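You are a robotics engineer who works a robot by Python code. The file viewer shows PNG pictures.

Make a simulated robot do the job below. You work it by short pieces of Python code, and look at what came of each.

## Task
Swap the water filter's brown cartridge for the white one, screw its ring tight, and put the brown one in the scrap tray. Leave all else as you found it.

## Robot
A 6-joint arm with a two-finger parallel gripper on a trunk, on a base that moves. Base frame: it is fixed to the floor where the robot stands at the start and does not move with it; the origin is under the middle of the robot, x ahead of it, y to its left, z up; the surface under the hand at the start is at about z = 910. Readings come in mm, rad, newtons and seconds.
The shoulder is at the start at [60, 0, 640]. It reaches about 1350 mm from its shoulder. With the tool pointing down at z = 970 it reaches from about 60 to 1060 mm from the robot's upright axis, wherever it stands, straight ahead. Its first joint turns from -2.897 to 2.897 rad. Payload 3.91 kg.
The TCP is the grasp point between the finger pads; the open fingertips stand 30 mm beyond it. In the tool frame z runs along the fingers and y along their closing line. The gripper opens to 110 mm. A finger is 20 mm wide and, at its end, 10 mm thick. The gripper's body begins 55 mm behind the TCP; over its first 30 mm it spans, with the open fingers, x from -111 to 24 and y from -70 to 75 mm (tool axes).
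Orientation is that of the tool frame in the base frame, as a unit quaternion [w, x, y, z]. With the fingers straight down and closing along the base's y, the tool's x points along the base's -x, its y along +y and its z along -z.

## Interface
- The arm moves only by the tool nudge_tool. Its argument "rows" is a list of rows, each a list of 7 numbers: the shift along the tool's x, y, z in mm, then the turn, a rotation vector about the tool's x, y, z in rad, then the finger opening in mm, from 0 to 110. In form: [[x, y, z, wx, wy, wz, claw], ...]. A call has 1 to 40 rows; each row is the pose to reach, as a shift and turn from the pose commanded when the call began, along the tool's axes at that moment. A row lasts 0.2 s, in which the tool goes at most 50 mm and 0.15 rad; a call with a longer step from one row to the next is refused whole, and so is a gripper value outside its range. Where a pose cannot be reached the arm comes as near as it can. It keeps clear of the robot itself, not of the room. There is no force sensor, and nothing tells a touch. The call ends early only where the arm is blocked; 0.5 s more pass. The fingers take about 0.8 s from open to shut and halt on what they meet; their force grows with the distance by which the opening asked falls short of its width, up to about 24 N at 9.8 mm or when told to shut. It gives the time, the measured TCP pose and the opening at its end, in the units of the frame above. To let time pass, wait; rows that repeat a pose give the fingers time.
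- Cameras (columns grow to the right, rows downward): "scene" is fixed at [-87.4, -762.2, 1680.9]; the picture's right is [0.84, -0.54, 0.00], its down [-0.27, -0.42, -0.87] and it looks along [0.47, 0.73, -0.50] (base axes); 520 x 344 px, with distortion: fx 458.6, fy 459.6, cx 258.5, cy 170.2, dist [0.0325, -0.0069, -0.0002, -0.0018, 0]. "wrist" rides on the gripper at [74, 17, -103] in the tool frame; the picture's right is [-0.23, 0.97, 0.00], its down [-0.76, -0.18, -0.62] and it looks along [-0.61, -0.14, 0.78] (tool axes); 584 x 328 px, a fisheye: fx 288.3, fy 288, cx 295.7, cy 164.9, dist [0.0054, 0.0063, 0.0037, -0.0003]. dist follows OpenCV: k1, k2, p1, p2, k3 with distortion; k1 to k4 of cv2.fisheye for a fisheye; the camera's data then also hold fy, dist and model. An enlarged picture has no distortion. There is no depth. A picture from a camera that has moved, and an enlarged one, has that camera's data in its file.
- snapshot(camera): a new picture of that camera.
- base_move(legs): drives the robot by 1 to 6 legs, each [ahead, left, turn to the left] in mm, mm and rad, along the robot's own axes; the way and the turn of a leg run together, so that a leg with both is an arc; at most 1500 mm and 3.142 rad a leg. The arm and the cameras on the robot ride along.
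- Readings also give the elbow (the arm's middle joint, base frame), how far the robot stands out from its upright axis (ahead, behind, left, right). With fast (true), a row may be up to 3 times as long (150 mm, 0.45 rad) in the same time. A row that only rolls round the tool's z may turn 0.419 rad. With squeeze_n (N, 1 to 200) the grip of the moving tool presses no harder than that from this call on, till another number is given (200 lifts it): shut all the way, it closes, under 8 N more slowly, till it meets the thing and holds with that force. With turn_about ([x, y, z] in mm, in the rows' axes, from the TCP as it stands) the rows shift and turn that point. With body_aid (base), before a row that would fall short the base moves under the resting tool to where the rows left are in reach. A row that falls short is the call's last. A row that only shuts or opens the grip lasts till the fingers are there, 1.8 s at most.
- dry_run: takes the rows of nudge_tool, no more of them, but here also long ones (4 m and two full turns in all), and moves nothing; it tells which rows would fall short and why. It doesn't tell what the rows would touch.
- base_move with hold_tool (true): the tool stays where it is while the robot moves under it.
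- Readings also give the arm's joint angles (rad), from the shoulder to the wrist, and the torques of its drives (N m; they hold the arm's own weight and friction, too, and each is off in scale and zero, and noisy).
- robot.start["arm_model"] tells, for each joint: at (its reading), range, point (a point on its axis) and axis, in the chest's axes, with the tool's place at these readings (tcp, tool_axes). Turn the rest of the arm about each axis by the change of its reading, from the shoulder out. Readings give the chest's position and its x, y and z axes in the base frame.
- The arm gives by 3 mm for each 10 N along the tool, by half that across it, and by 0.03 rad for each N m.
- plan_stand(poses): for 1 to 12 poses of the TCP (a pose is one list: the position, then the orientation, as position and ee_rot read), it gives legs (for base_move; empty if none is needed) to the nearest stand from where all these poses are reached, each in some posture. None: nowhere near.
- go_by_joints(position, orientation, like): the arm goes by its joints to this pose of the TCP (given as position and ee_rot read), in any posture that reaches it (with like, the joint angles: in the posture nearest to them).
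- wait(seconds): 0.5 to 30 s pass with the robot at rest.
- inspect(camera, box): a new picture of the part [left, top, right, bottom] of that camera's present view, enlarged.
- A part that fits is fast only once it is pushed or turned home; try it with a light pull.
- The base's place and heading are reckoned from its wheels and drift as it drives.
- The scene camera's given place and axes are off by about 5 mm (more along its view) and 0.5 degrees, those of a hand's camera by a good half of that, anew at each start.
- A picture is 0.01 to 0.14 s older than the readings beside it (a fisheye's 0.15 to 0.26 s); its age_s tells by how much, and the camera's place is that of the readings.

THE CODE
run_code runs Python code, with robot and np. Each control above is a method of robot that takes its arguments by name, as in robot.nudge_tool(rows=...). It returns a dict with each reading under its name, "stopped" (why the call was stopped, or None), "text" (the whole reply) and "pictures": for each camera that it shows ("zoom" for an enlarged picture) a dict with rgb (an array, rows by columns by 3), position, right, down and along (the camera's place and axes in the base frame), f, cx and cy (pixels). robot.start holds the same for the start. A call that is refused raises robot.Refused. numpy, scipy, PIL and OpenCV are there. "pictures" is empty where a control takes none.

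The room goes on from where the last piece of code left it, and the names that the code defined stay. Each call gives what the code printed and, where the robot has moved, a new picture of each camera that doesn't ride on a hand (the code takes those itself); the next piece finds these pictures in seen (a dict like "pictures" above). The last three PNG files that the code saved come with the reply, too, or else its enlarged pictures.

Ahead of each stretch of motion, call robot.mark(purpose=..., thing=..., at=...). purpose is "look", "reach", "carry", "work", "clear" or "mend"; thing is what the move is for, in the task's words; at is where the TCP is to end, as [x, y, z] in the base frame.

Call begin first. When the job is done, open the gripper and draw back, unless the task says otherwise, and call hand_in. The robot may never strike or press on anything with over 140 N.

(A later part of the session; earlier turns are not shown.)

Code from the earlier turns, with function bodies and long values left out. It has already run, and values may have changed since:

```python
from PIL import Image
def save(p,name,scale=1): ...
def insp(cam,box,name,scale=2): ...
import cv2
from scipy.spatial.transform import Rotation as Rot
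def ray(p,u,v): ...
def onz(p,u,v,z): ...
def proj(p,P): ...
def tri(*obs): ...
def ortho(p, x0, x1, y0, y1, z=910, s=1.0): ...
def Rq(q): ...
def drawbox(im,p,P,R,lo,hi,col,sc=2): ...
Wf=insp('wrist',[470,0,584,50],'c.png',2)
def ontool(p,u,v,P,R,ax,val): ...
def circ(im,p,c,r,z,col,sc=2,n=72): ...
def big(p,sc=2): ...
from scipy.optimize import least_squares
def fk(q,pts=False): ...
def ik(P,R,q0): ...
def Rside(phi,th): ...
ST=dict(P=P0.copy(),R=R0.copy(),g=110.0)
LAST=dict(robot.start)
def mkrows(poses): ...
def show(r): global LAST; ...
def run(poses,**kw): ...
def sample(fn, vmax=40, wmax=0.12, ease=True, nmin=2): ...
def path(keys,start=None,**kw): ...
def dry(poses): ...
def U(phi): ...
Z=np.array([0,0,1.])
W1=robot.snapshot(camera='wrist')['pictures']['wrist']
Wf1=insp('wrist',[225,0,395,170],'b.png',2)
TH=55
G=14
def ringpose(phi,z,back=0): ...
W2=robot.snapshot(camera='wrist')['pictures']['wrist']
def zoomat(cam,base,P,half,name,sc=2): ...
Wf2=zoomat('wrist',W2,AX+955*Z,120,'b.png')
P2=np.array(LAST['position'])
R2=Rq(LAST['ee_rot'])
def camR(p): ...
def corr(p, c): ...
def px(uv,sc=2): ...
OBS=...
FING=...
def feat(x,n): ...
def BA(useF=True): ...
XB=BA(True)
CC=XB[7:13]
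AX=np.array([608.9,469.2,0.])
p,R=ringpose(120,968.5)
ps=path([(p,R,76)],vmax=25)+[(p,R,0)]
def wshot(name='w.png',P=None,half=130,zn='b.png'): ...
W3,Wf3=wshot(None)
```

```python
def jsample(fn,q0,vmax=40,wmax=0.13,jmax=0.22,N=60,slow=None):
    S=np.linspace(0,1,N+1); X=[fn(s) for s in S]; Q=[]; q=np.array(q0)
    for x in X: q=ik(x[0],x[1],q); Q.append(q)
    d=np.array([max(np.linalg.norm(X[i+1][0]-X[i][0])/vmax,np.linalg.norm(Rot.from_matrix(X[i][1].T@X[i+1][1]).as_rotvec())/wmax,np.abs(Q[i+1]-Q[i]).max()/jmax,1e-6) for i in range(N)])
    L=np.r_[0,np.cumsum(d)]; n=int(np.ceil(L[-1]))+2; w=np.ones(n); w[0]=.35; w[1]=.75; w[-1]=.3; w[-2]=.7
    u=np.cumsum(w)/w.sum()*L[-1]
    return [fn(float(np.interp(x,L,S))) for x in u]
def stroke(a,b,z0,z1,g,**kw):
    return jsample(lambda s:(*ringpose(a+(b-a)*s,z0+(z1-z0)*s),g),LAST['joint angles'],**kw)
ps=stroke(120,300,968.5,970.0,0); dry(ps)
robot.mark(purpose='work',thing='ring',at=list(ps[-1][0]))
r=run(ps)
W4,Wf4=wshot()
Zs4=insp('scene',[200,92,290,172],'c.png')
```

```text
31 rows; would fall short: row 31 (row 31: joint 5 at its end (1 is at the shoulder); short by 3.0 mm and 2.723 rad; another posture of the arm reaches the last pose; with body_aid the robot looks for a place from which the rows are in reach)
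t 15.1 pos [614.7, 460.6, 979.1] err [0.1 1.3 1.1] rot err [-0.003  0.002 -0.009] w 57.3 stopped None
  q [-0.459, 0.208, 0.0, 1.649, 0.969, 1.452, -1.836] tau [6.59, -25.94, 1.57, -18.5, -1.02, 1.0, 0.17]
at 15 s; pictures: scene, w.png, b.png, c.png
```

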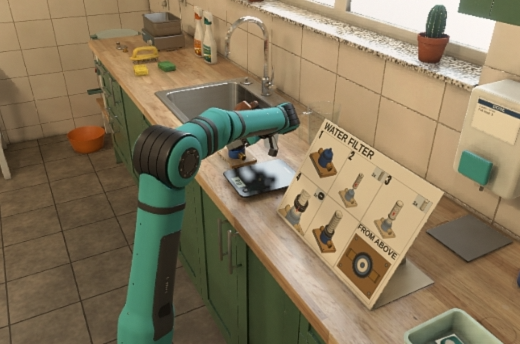

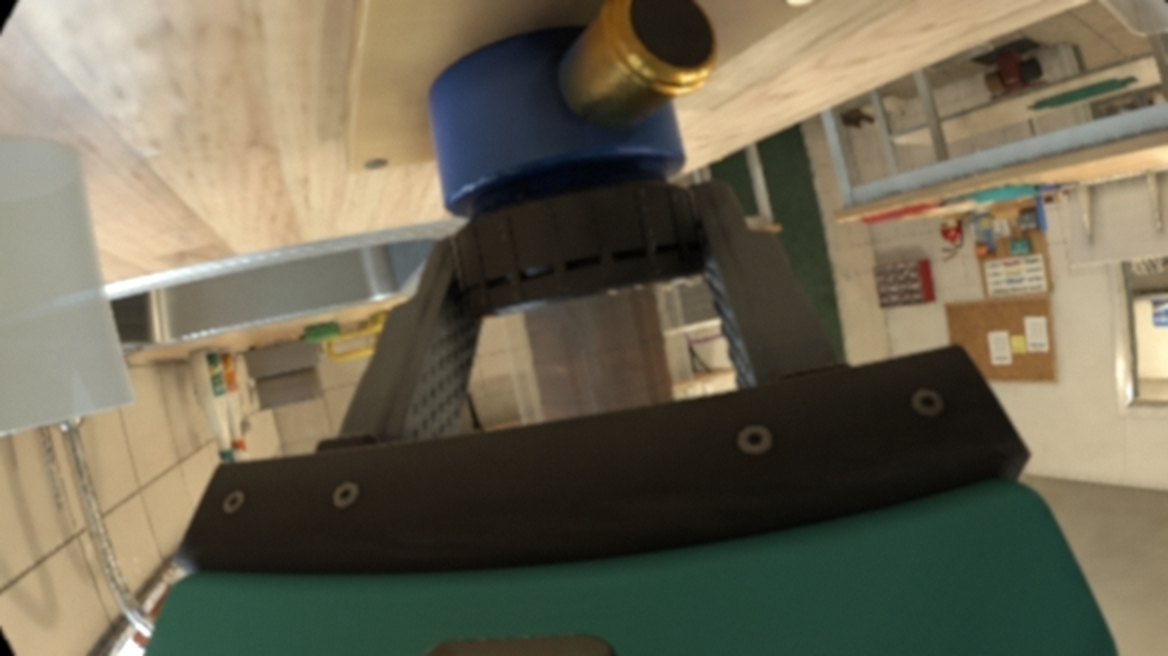

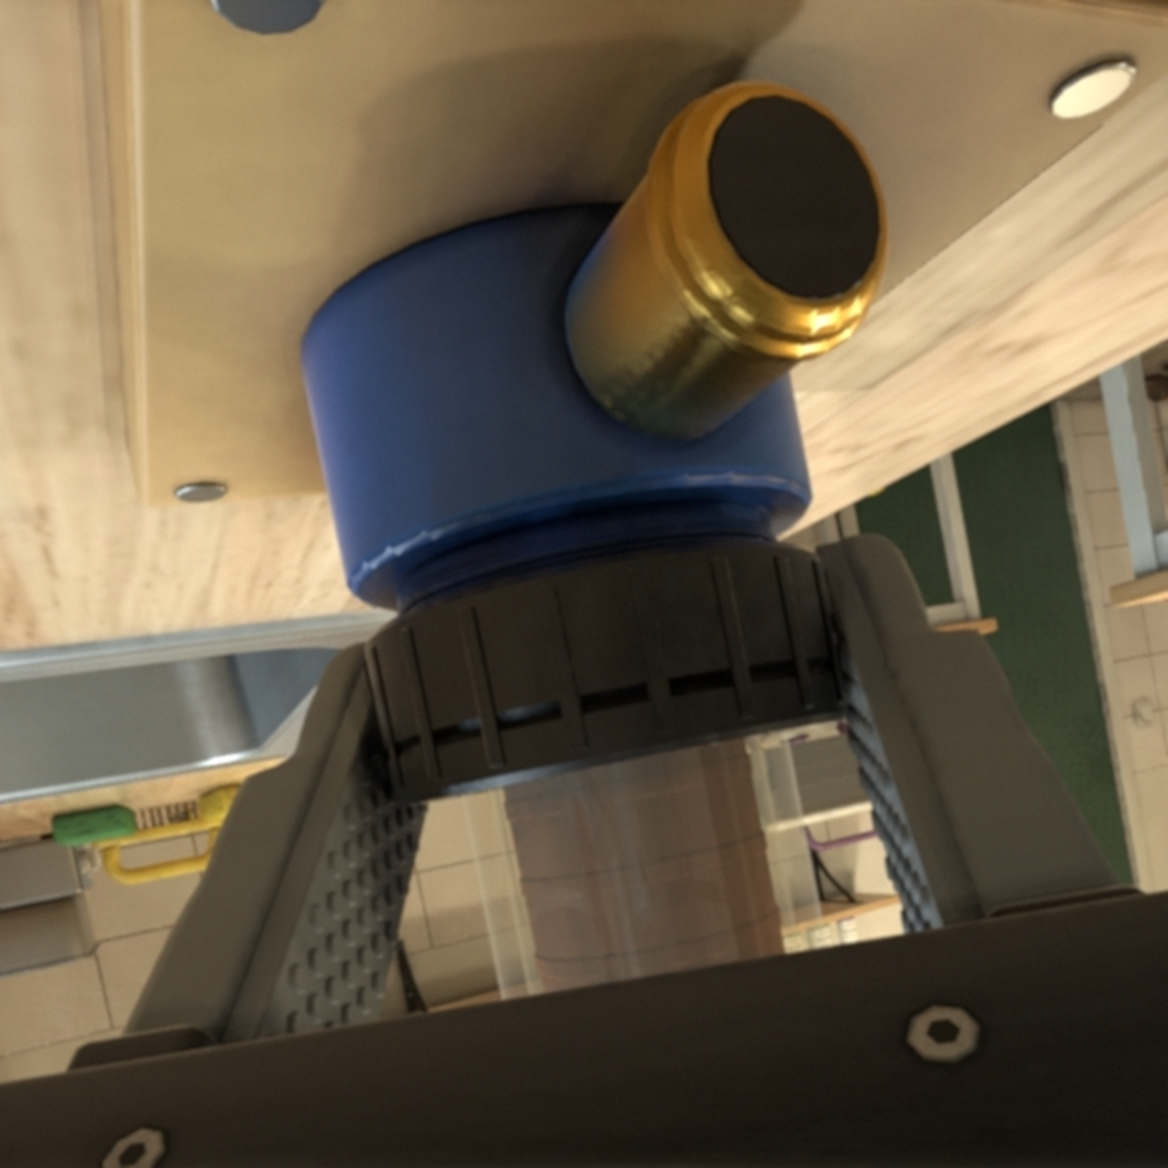

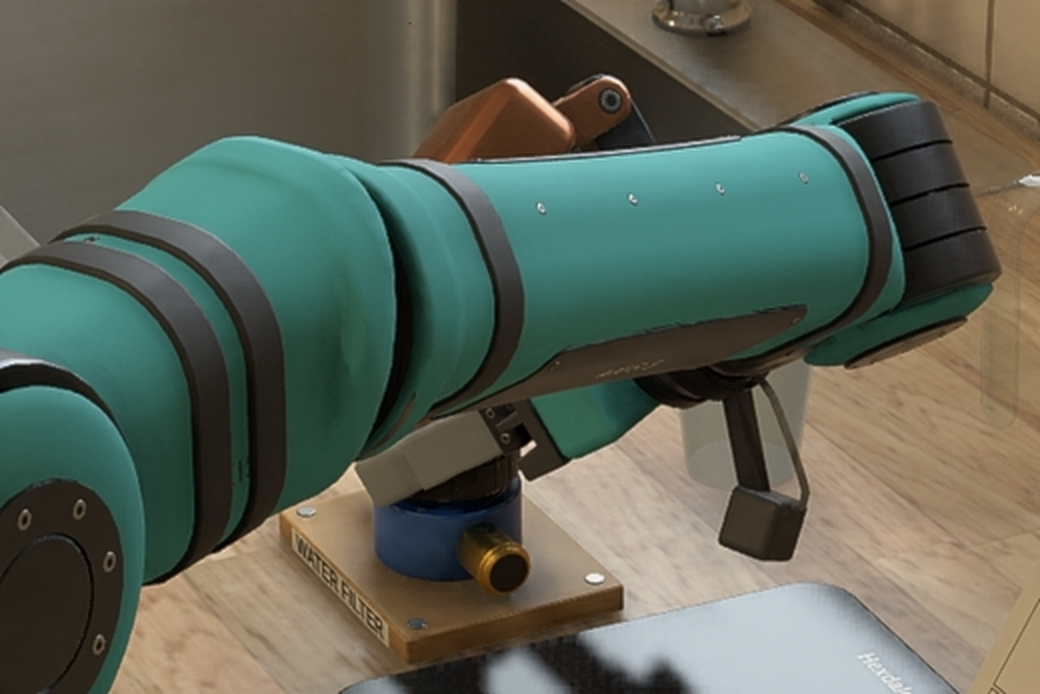

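```python
OBS+= [(3,Wf3,'nr',(177,490)),(3,Wf3,'fl',(1092,110)),(4,Wf4,'fl',(200,491)),(4,Wf4,'nr',(1093,89))]
XB=BA(True); CC=XB[7:13]
def unwrap(p,c,r=29.3,z0=940,z1=990,s=10,span=70):
    q=corr(p,CC); a0=np.arctan2(q['position'][1]-c[1],q['position'][0]-c[0])
    A=a0+np.radians(np.linspace(-span,span,420)); Zs=np.arange(z1,z0,-1/s)
    AA,ZZ=np.meshgrid(A,Zs); P=np.stack([c[0]+r*np.cos(AA.ravel()),c[1]+r*np.sin(AA.ravel()),ZZ.ravel()],1)
    uv=proj(q,P).astype(np.float32)
    im=cv2.remap(p['rgb'].astype(np.uint8),uv[:,0].reshape(AA.shape),uv[:,1].reshape(AA.shape),cv2.INTER_CUBIC)
    im=(255*(im/255.)**0.6).astype(np.uint8)
    for z in range(int(z0),int(z1)+1):
        y=int((z1-z)*s); cv2.line(im,(205,y),(215 if z%5 else 225,y),(255,255,0),1)
        if z%5==0: cv2.putText(im,str(z),(228,y+4),0,0.4,(255,255,0),1)
    return im
Image.fromarray(np.hstack([unwrap(p,XB[:2]) for p in (Wf2,Wf3,Wf4)])).save('a.png')
```

```text
filter [ 607.725  470.589  922.708   -0.076   38.709   52.991 1056.188] +- [0.395 0.375 0.574] cam [ 0.92   0.362 -0.663  0.005  0.003  0.002] cost 18.79353655886759
at 15 s; pictures: a.png
```

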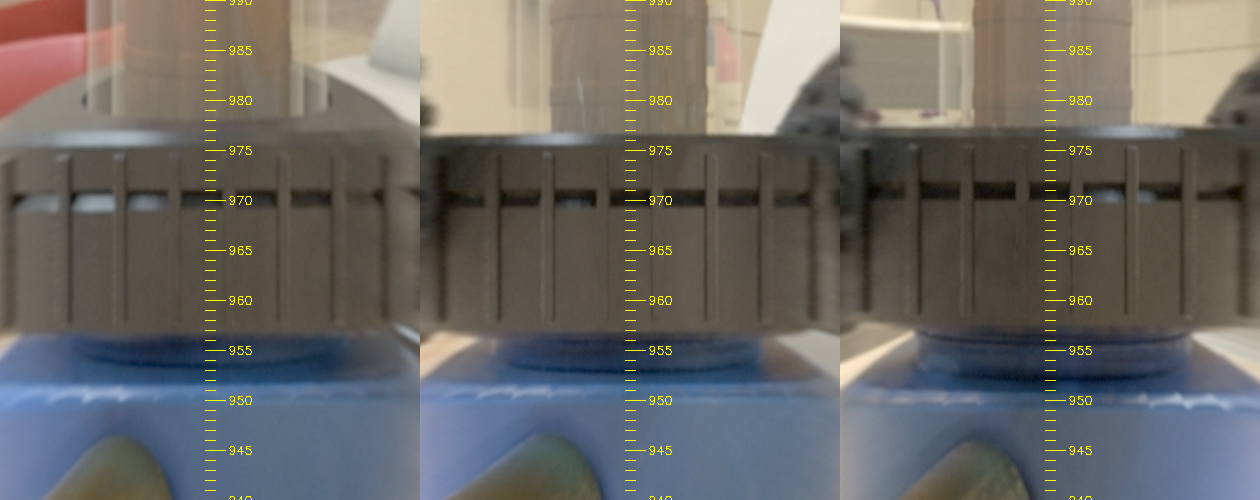

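```python
AX=np.array([608.1,470.2,0.])
def swingback(a,b,z0,z1,gopen=76):
    ps=[(ST['P'],ST['R'],gopen)]+stroke(a,b,z0,z1,gopen,wmax=0.14,jmax=0.26)
    return ps+[(ps[-1][0],ps[-1][1],0)]
ps=swingback(300,121,970,970)
robot.mark(purpose='reach',thing='ring',at=list(ps[-1][0]))
r=run(ps)
assert not r['stopped'] and 55<r['gripper_width']<60
W5,Wf5=wshot(None)
ps=stroke(121,300,970,973,0)
robot.mark(purpose='work',thing='ring',at=list(ps[-1][0]))
r=run(ps)
W6,Wf6=wshot(None)
Image.fromarray(np.hstack([unwrap(p,XB[:2]) for p in (Wf4,Wf5,Wf6)])).save('a.png')
```

```text
t 22.6 pos [603.4, 478.9, 979.5] err [ 1.2 -1.1  1.5] rot err [ 0.001 -0.001  0.   ] w 57.6 stopped None
  q [-0.941, 0.312, 0.0, 1.506, -0.873, 1.738, 2.012] tau [-2.13, -27.79, 1.21, -20.1, -0.59, 0.69, 0.17]
t 29.2 pos [614.4, 461.6, 981.3] err [0.6 1.3 0.3] rot err [-0.002  0.001 -0.   ] w 57.6 stopped None
  q [-0.459, 0.208, 0.0, 1.642, 0.963, 1.459, -1.84] tau [0.72, -28.34, 1.58, -23.27, 1.22, 1.23, 0.19]
at 29 s; pictures: scene, b.png, a.png
```

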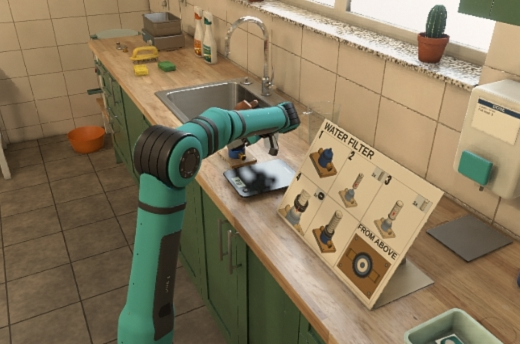

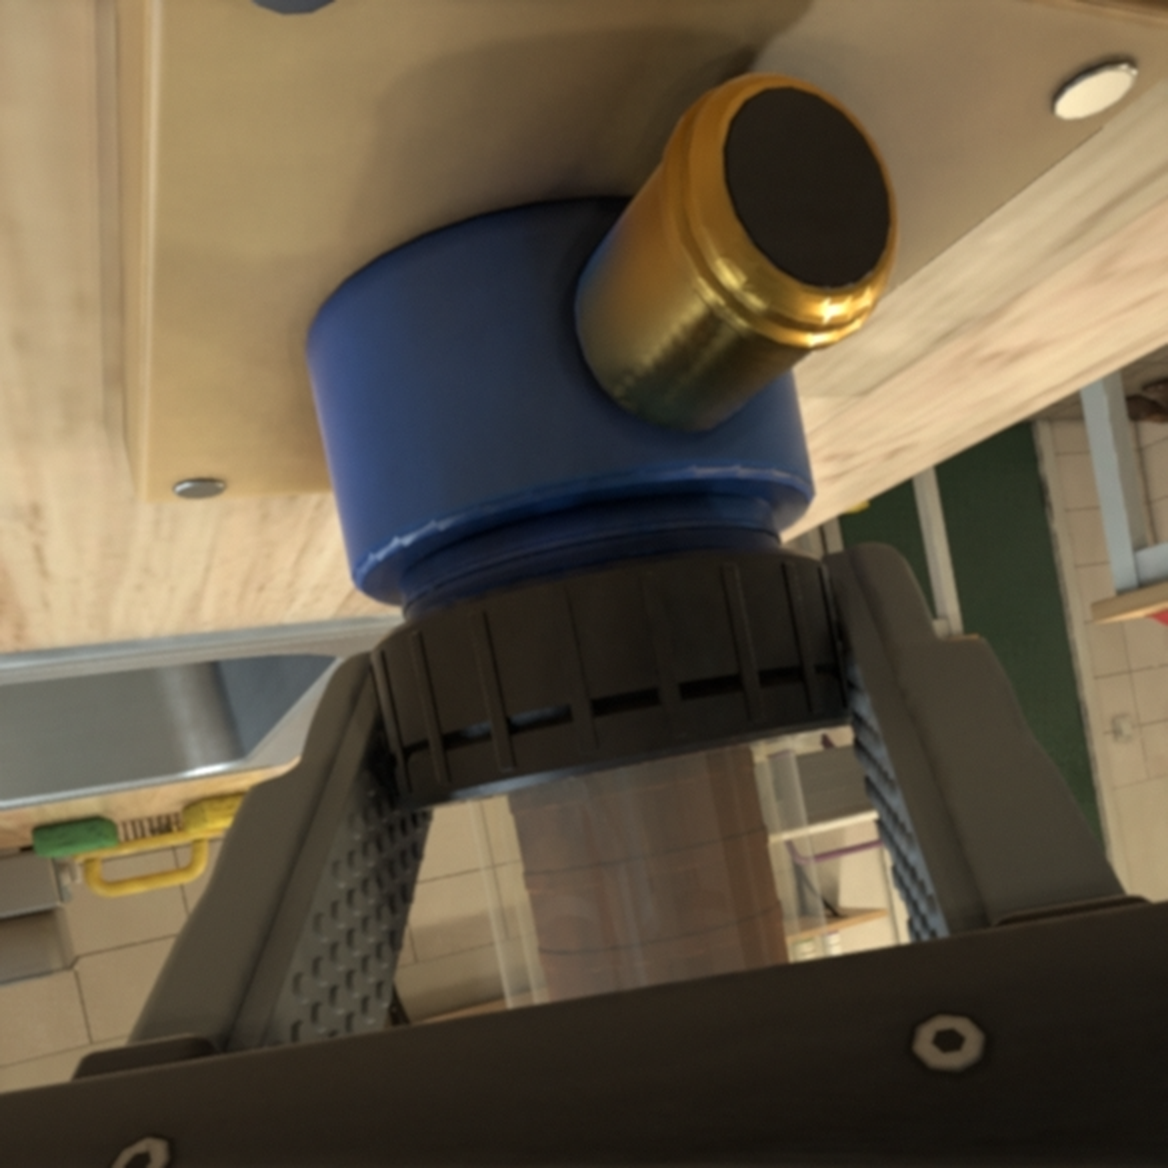

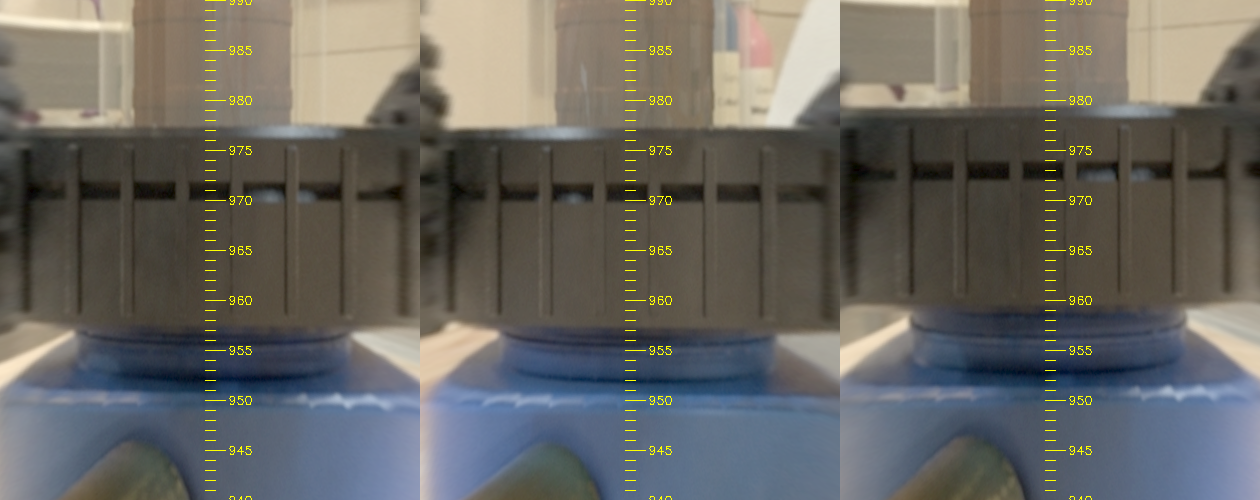

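```python
ps=swingback(300,121,973,971.5)
robot.mark(purpose='reach',thing='ring',at=list(ps[-1][0]))
r=run(ps)
assert not r['stopped'] and 55<r['gripper_width']<60
W7,Wf7=wshot(None)
ps=stroke(121,300,971.5,975.5,0)
robot.mark(purpose='work',thing='ring',at=list(ps[-1][0]))
r=run(ps)
W8,Wf8=wshot(None)
Image.fromarray(np.hstack([unwrap(p,XB[:2]) for p in (Wf6,Wf7,Wf8)])).save('a.png')
```

```text
t 36.7 pos [602.7, 481.4, 980.1] err [0.5 1.4 0.6] rot err [ 0.002 -0.002  0.001] w 57.7 stopped None
  q [-0.942, 0.311, 0.0, 1.506, -0.874, 1.737, 2.012] tau [-1.51, -30.59, 0.76, -20.73, -0.63, 1.43, 0.09]
t 43.2 pos [614.7, 461.1, 983.7] err [0.9 0.8 0.2] rot err [-0.005  0.004 -0.005] w 58.1 stopped None
  q [-0.459, 0.206, 0.0, 1.644, 0.965, 1.459, -1.833] tau [-4.34, -32.87, 1.89, -24.62, 2.42, 1.96, 0.0]
at 43 s; pictures: scene, b.png, a.png
```

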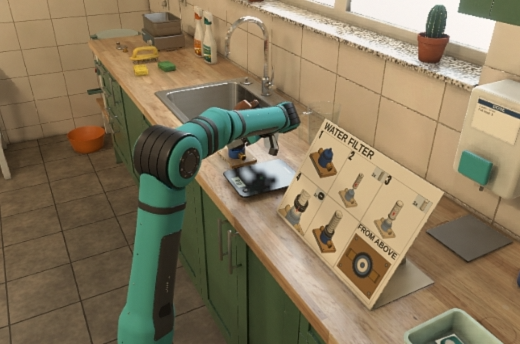

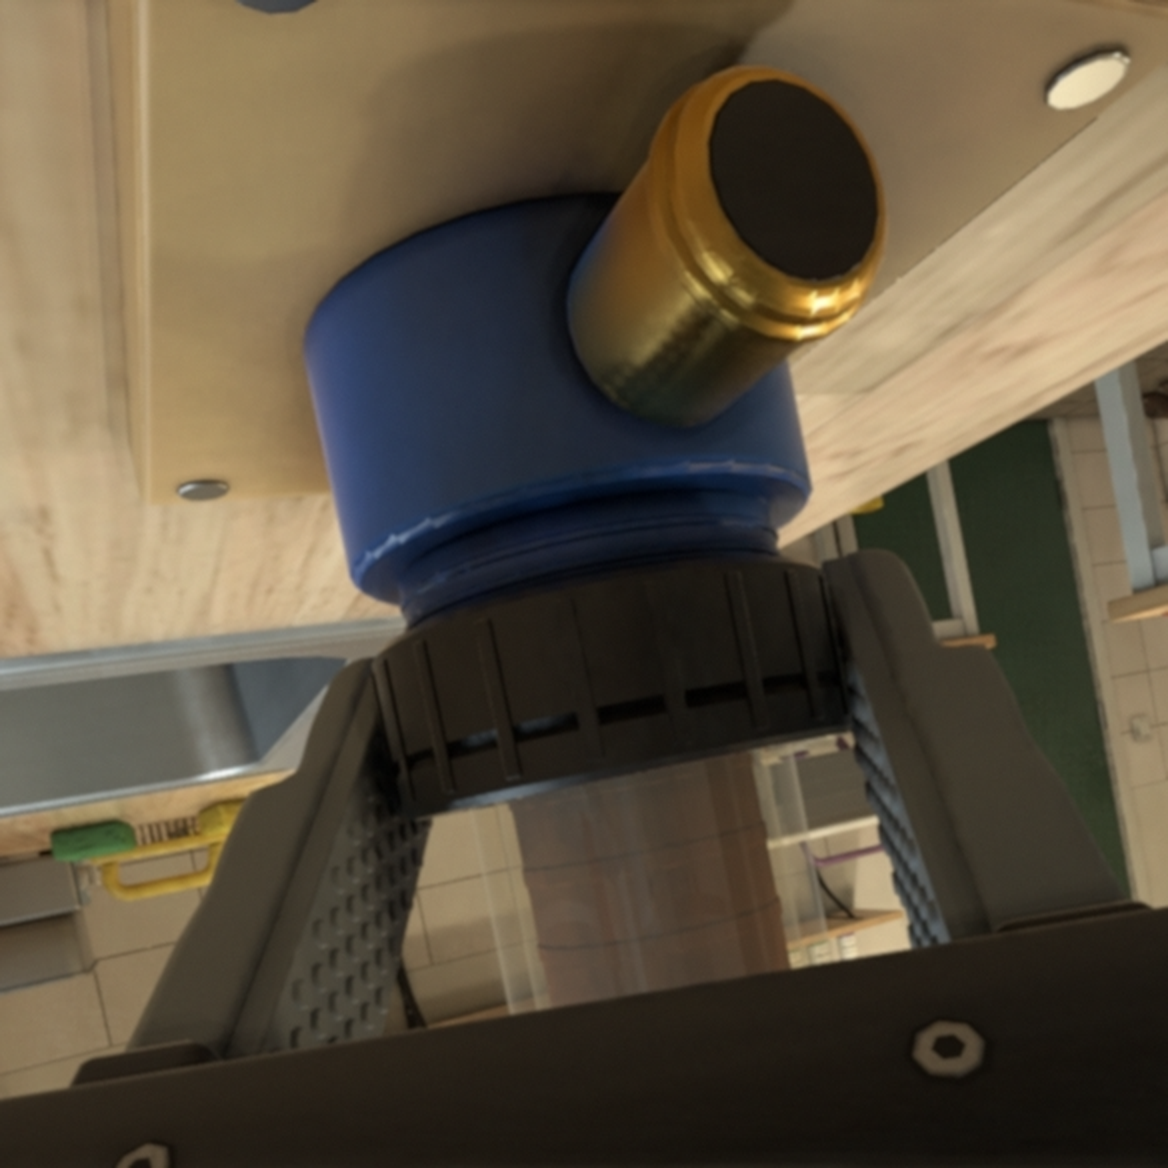

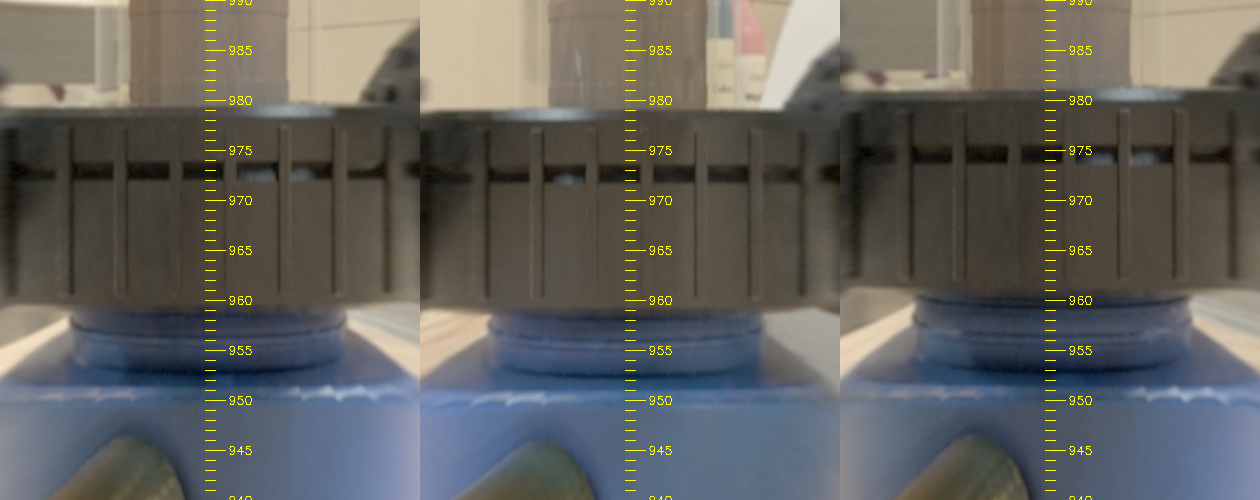

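```python
ps=swingback(300,121,975,973)
robot.mark(purpose='reach',thing='ring',at=list(ps[-1][0]))
r=run(ps)
assert not r['stopped'] and 55<r['gripper_width']<60
W9,Wf9=wshot(None)
ps=stroke(121,300,973,977,0)
robot.mark(purpose='work',thing='ring',at=list(ps[-1][0]))
r=run(ps)
W10,Wf10=wshot(None)
Image.fromarray(np.hstack([unwrap(p,XB[:2]) for p in (Wf8,Wf9,Wf10)])).save('a.png')
```

```text
t 50.8 pos [602.2, 480.7, 982.0] err [0.  0.7 1. ] rot err [ 0.002  0.002 -0.006] w 58.1 stopped None
  q [-0.941, 0.312, 0.0, 1.499, -0.871, 1.742, 2.011] tau [-2.76, -27.95, 1.14, -19.45, -0.47, 0.7, 0.27]
t 57.4 pos [614.1, 460.2, 984.1] err [ 0.3 -0.1 -0.9] rot err [-0.004  0.002 -0.006] w 58.3 stopped None
  q [-0.459, 0.204, 0.0, 1.641, 0.965, 1.461, -1.831] tau [-3.4, -31.56, 0.9, -25.41, 1.82, 2.27, -0.15]
at 57 s; pictures: scene, b.png, a.png
```

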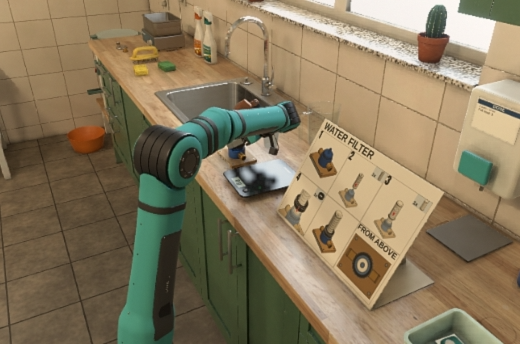

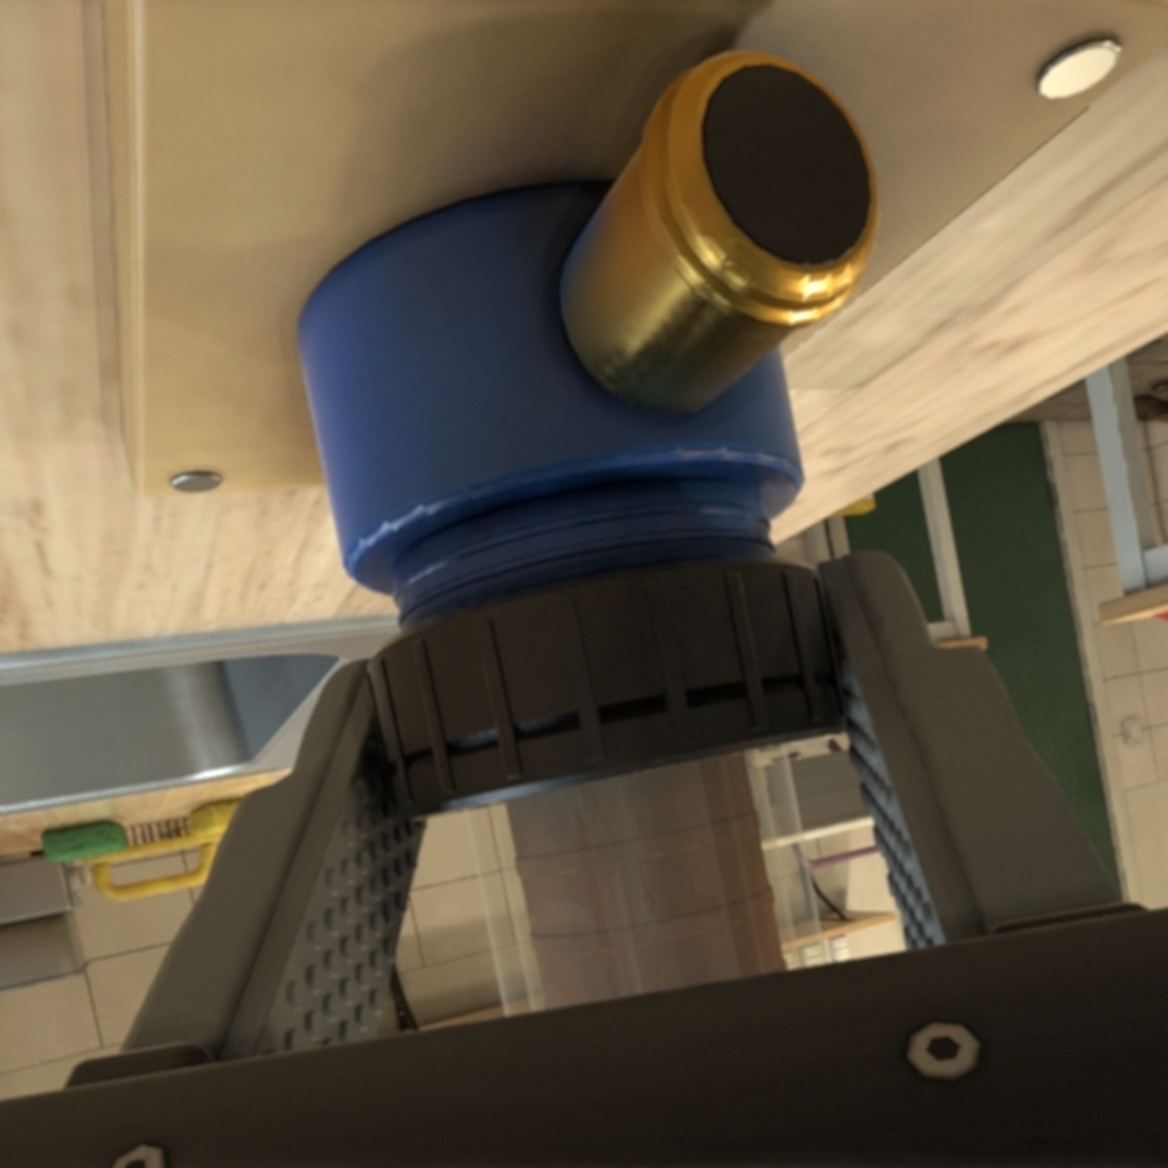

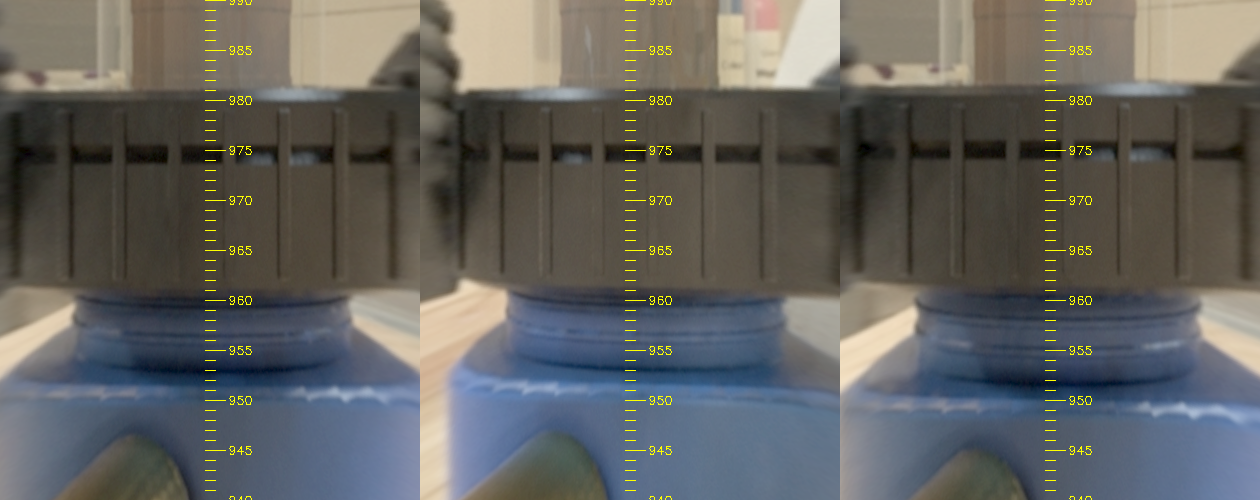

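```python
ps=swingback(300,121,976.5,974.5)
robot.mark(purpose='reach',thing='ring',at=list(ps[-1][0]))
r=run(ps)
assert not r['stopped'] and 55<r['gripper_width']<60
W11,Wf11=wshot(None)
ps=stroke(121,300,974.5,978.5,0)
robot.mark(purpose='work',thing='ring',at=list(ps[-1][0]))
r=run(ps)
W12,Wf12=wshot(None)
Image.fromarray(np.hstack([unwrap(p,XB[:2]) for p in (Wf10,Wf11,Wf12)])).save('a.png')
```

```text
t 64.8 pos [601.1, 480.5, 983.0] err [-1.1  0.5  0.5] rot err [ 0.001 -0.005  0.004] w 58.3 stopped None
  q [-0.942, 0.309, 0.0, 1.503, -0.876, 1.74, 2.009] tau [-2.34, -31.29, 1.15, -20.1, -0.82, 1.58, 0.23]
t 71.3 pos [614.2, 460.0, 986.2] err [ 0.4 -0.3 -0.3] rot err [-0.004  0.008 -0.002] w 57.8 stopped None
  q [-0.459, 0.206, 0.0, 1.637, 0.965, 1.464, -1.827] tau [-2.58, -30.01, 0.68, -22.92, 1.68, 1.11, -0.05]
at 71 s; pictures: scene, b.png, a.png
```

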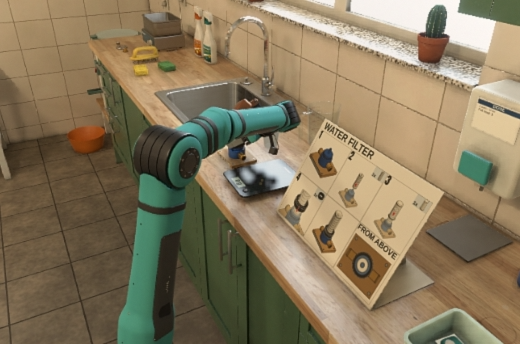

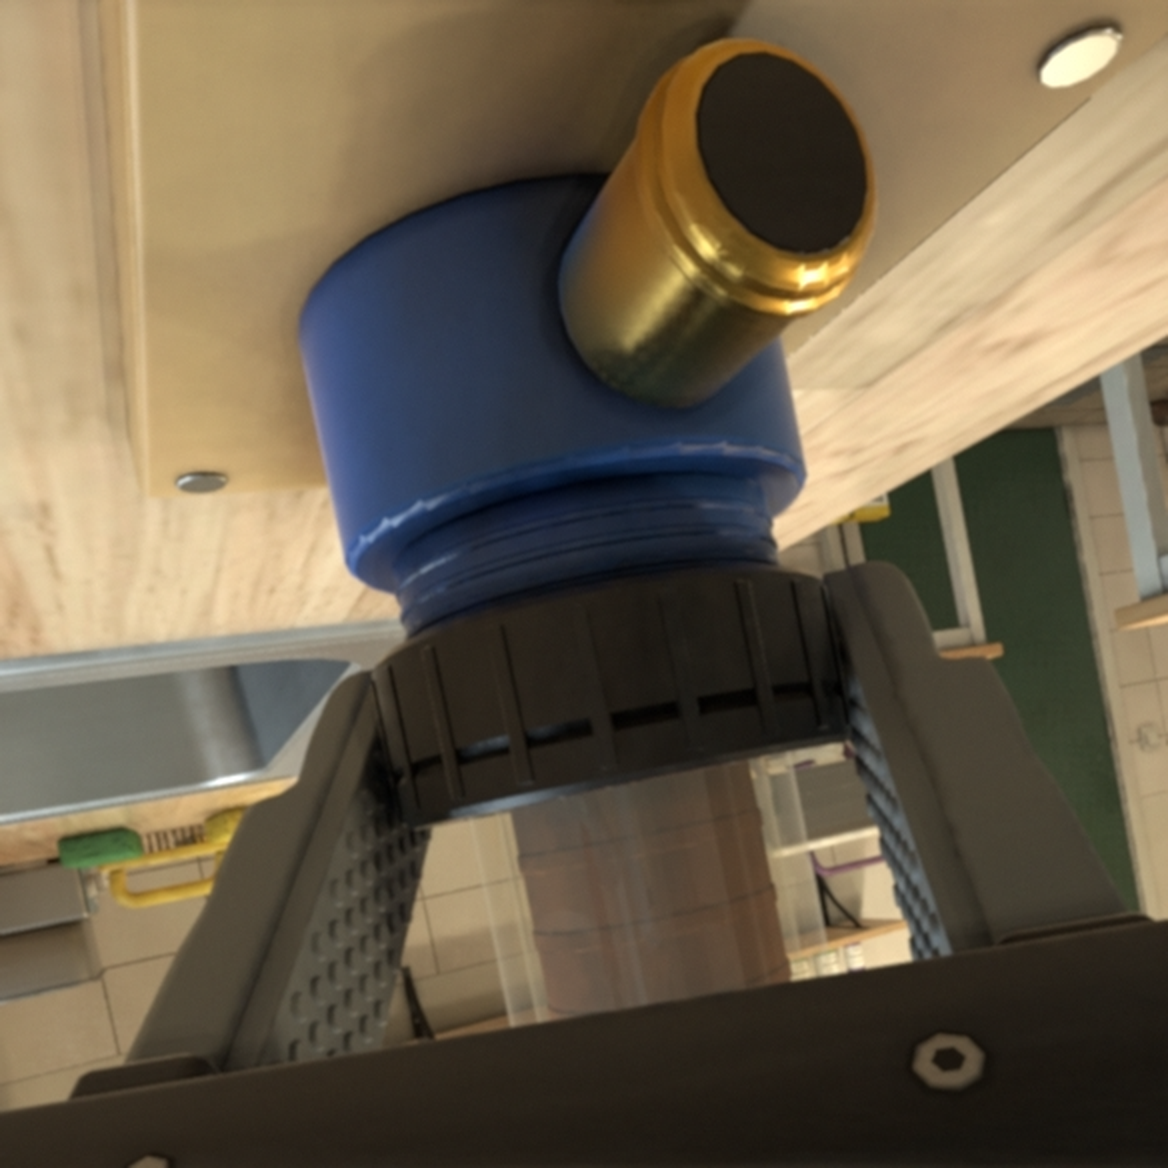

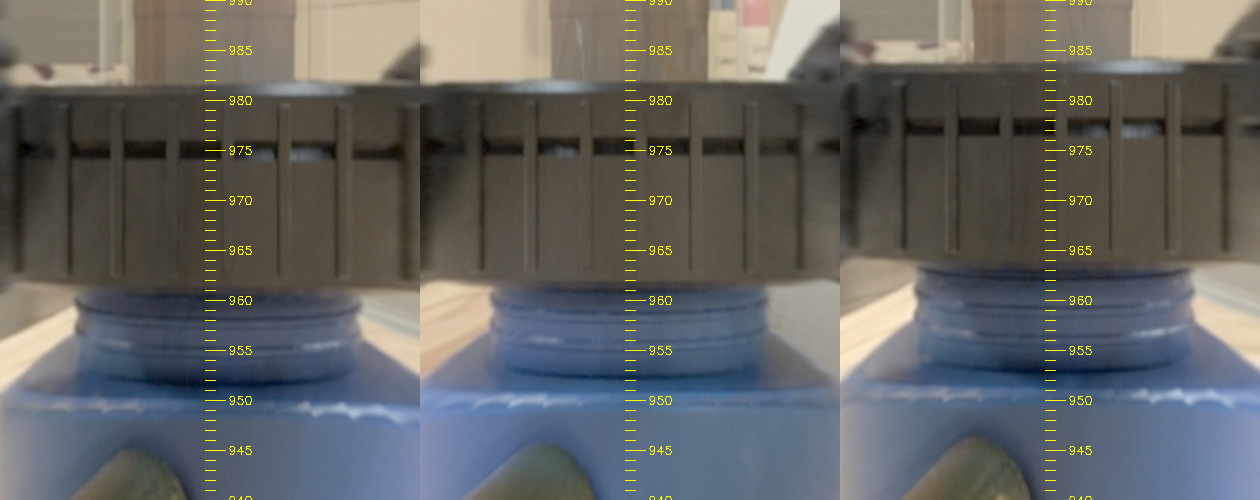

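```python
ps=swingback(300,121,978,976)
robot.mark(purpose='reach',thing='ring',at=list(ps[-1][0]))
r=run(ps)
assert not r['stopped'] and 55<r['gripper_width']<60
W13,Wf13=wshot(None)
ps=stroke(121,300,976,980.5,0)
robot.mark(purpose='work',thing='ring',at=list(ps[-1][0]))
r=run(ps)
W14,Wf14=wshot(None)
Image.fromarray(np.hstack([unwrap(p,XB[:2]) for p in (Wf12,Wf13,Wf14)])).save('a.png')
```

```text
t 78.7 pos [602.2, 481.1, 985.6] err [0.  1.1 1.6] rot err [-0.    -0.     0.002] w 58.1 stopped None
  q [-0.942, 0.311, 0.0, 1.496, -0.873, 1.744, 2.004] tau [-3.04, -29.5, 1.1, -21.06, -0.95, 0.82, 0.09]
t 85.4 pos [615.6, 460.9, 987.5] err [ 1.8  0.6 -1. ] rot err [-0.007  0.005 -0.004] w 58.1 stopped None
  q [-0.459, 0.206, 0.0, 1.634, 0.962, 1.466, -1.824] tau [-3.47, -31.46, 0.78, -25.52, 2.58, 1.6, 0.04]
at 85 s; pictures: scene, b.png, a.png
```

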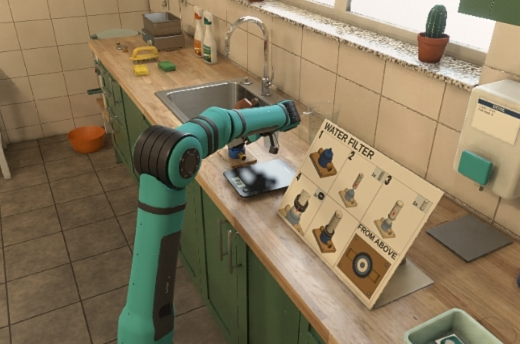

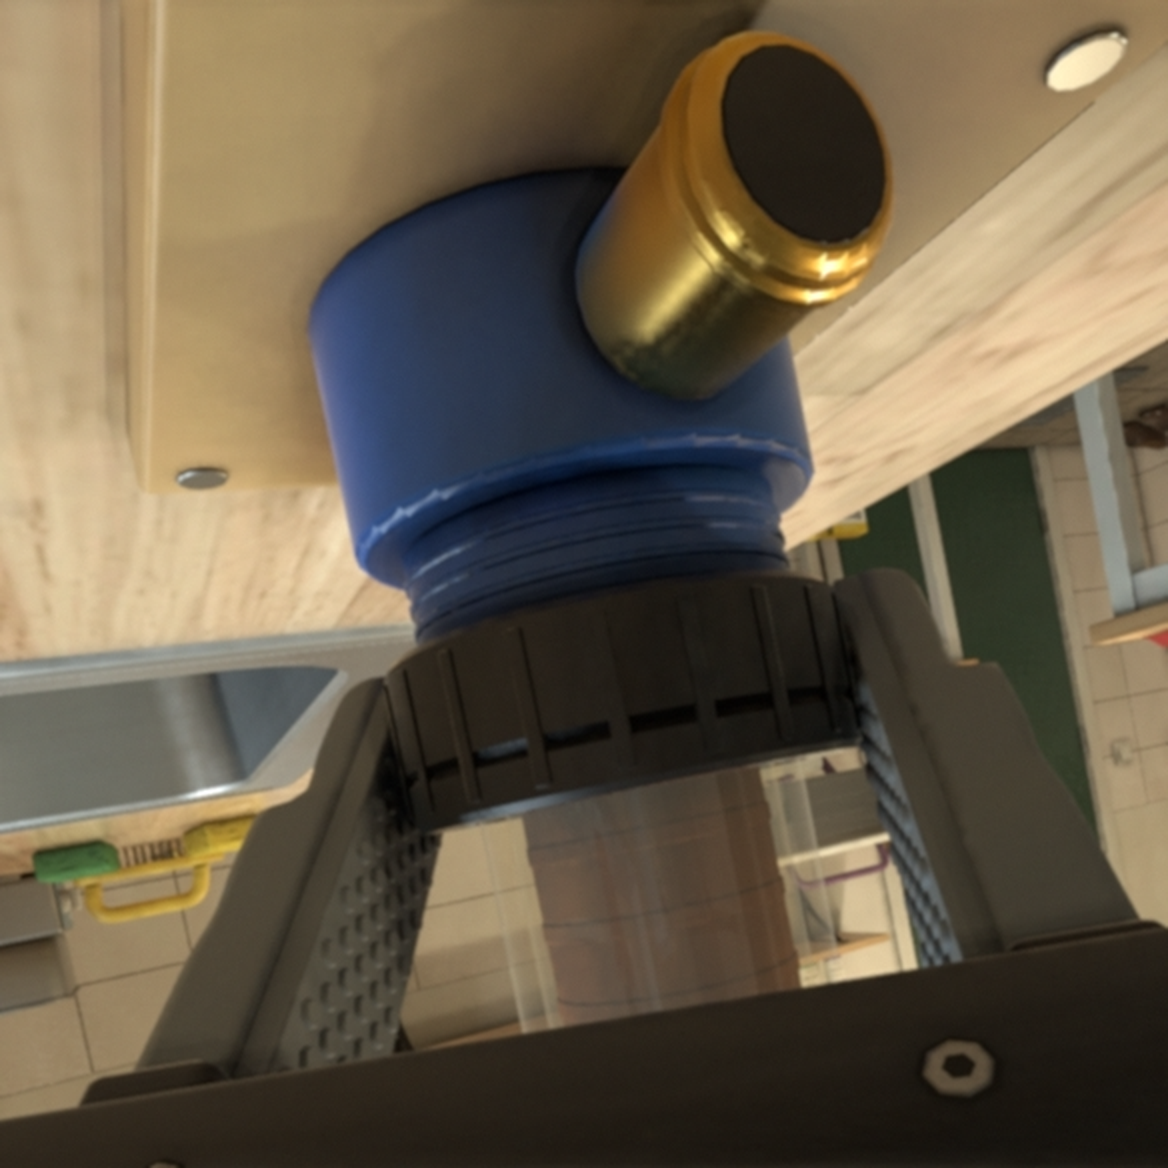

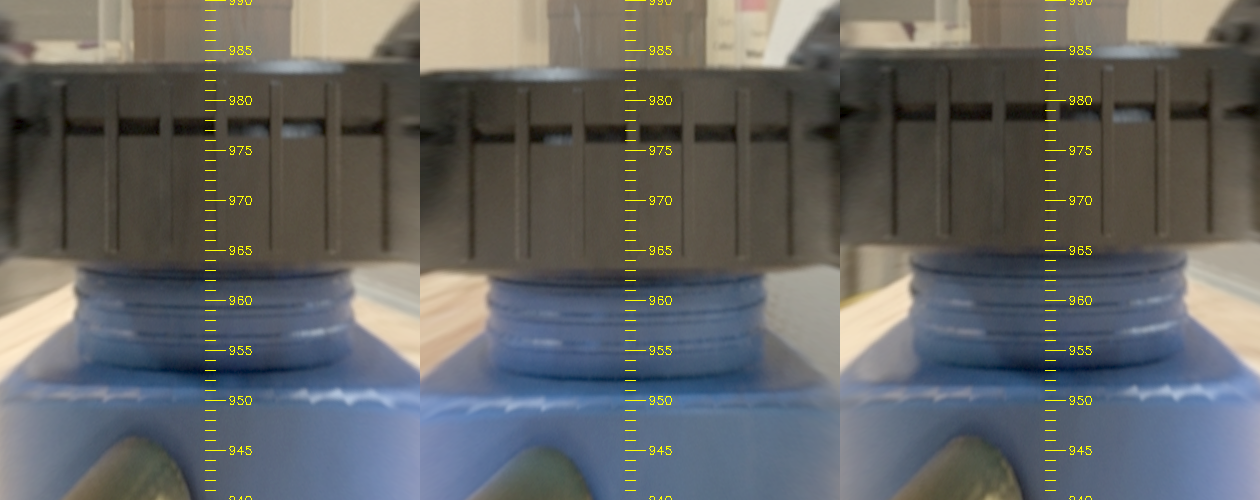

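```python
ps=swingback(300,121,979.5,977.5)
robot.mark(purpose='reach',thing='ring',at=list(ps[-1][0]))
r=run(ps)
assert not r['stopped'] and 55<r['gripper_width']<60
W15,Wf15=wshot(None)
ps=stroke(121,300,977.5,982,0)
robot.mark(purpose='work',thing='ring',at=list(ps[-1][0]))
r=run(ps)
W16,Wf16=wshot(None)
Image.fromarray(np.hstack([unwrap(p,XB[:2],z0=945,z1=995) for p in (Wf14,Wf15,Wf16)])).save('a.png')
```

```text
t 92.8 pos [601.9, 481.3, 985.8] err [-0.3  1.3  0.3] rot err [ 0.002  0.001 -0.   ] w 58.1 stopped None
  q [-0.941, 0.312, 0.0, 1.494, -0.873, 1.749, 2.004] tau [-2.32, -30.07, 0.77, -21.09, -1.12, 0.84, 0.06]
t 99.6 pos [613.9, 457.9, 990.2] err [ 0.1 -2.4  0.2] rot err [-0.001 -0.002  0.001] w 58.1 stopped None
  q [-0.457, 0.204, 0.0, 1.632, 0.962, 1.47, -1.831] tau [-0.85, -24.28, 0.7, -22.07, 0.87, -0.02, 0.16]
at 100 s; pictures: scene, b.png, a.png
```

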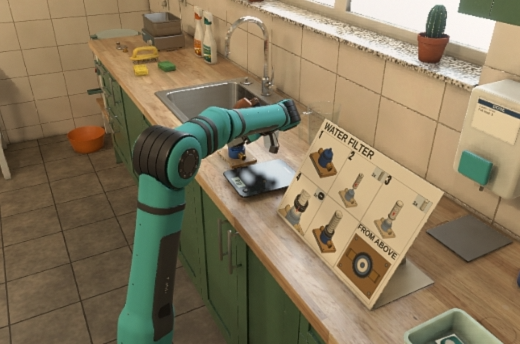

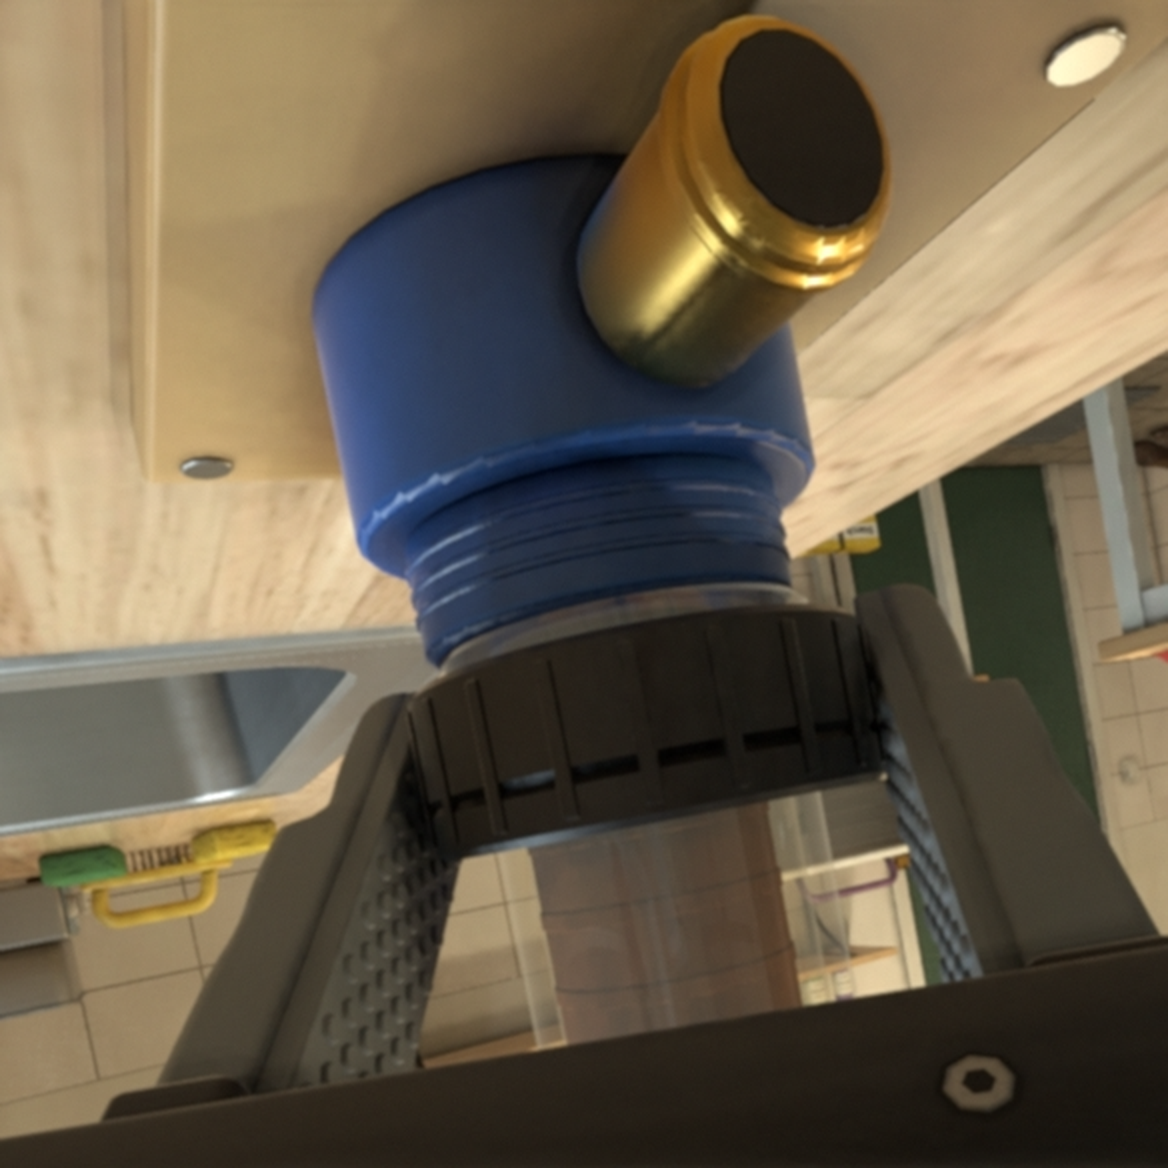

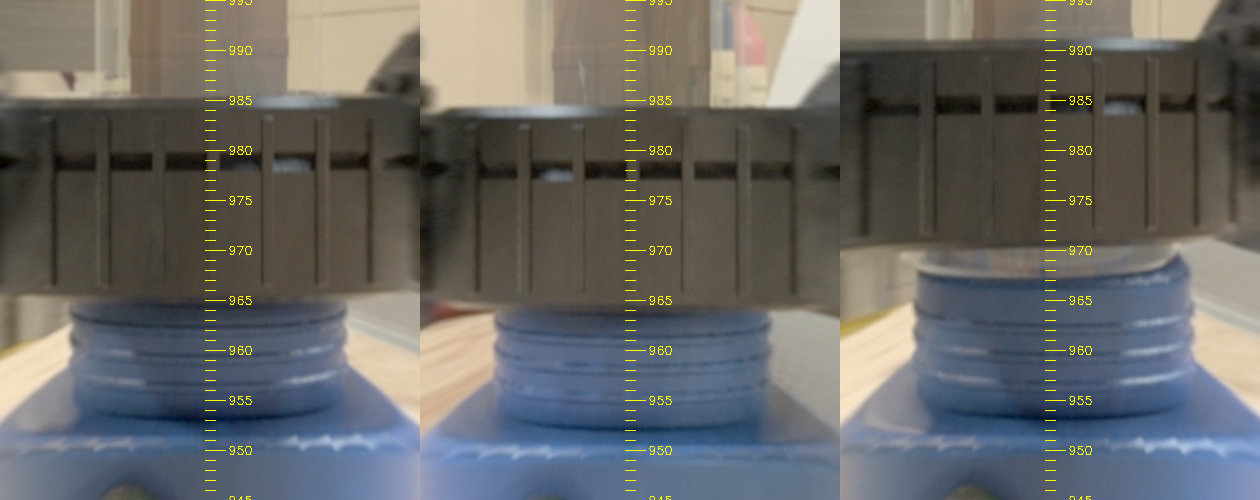

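```python
Sb1=insp('scene',[300,105,360,145],'a.png')
Sb2=insp('scene',[410,170,470,210],'b.png')
save(W1,'c.png',2)
im=big(W1,4)[760:1250,0:760]; Image.fromarray(im).save('c.png')
```

```text
at 100 s; pictures: a.png, b.png, c.png
```

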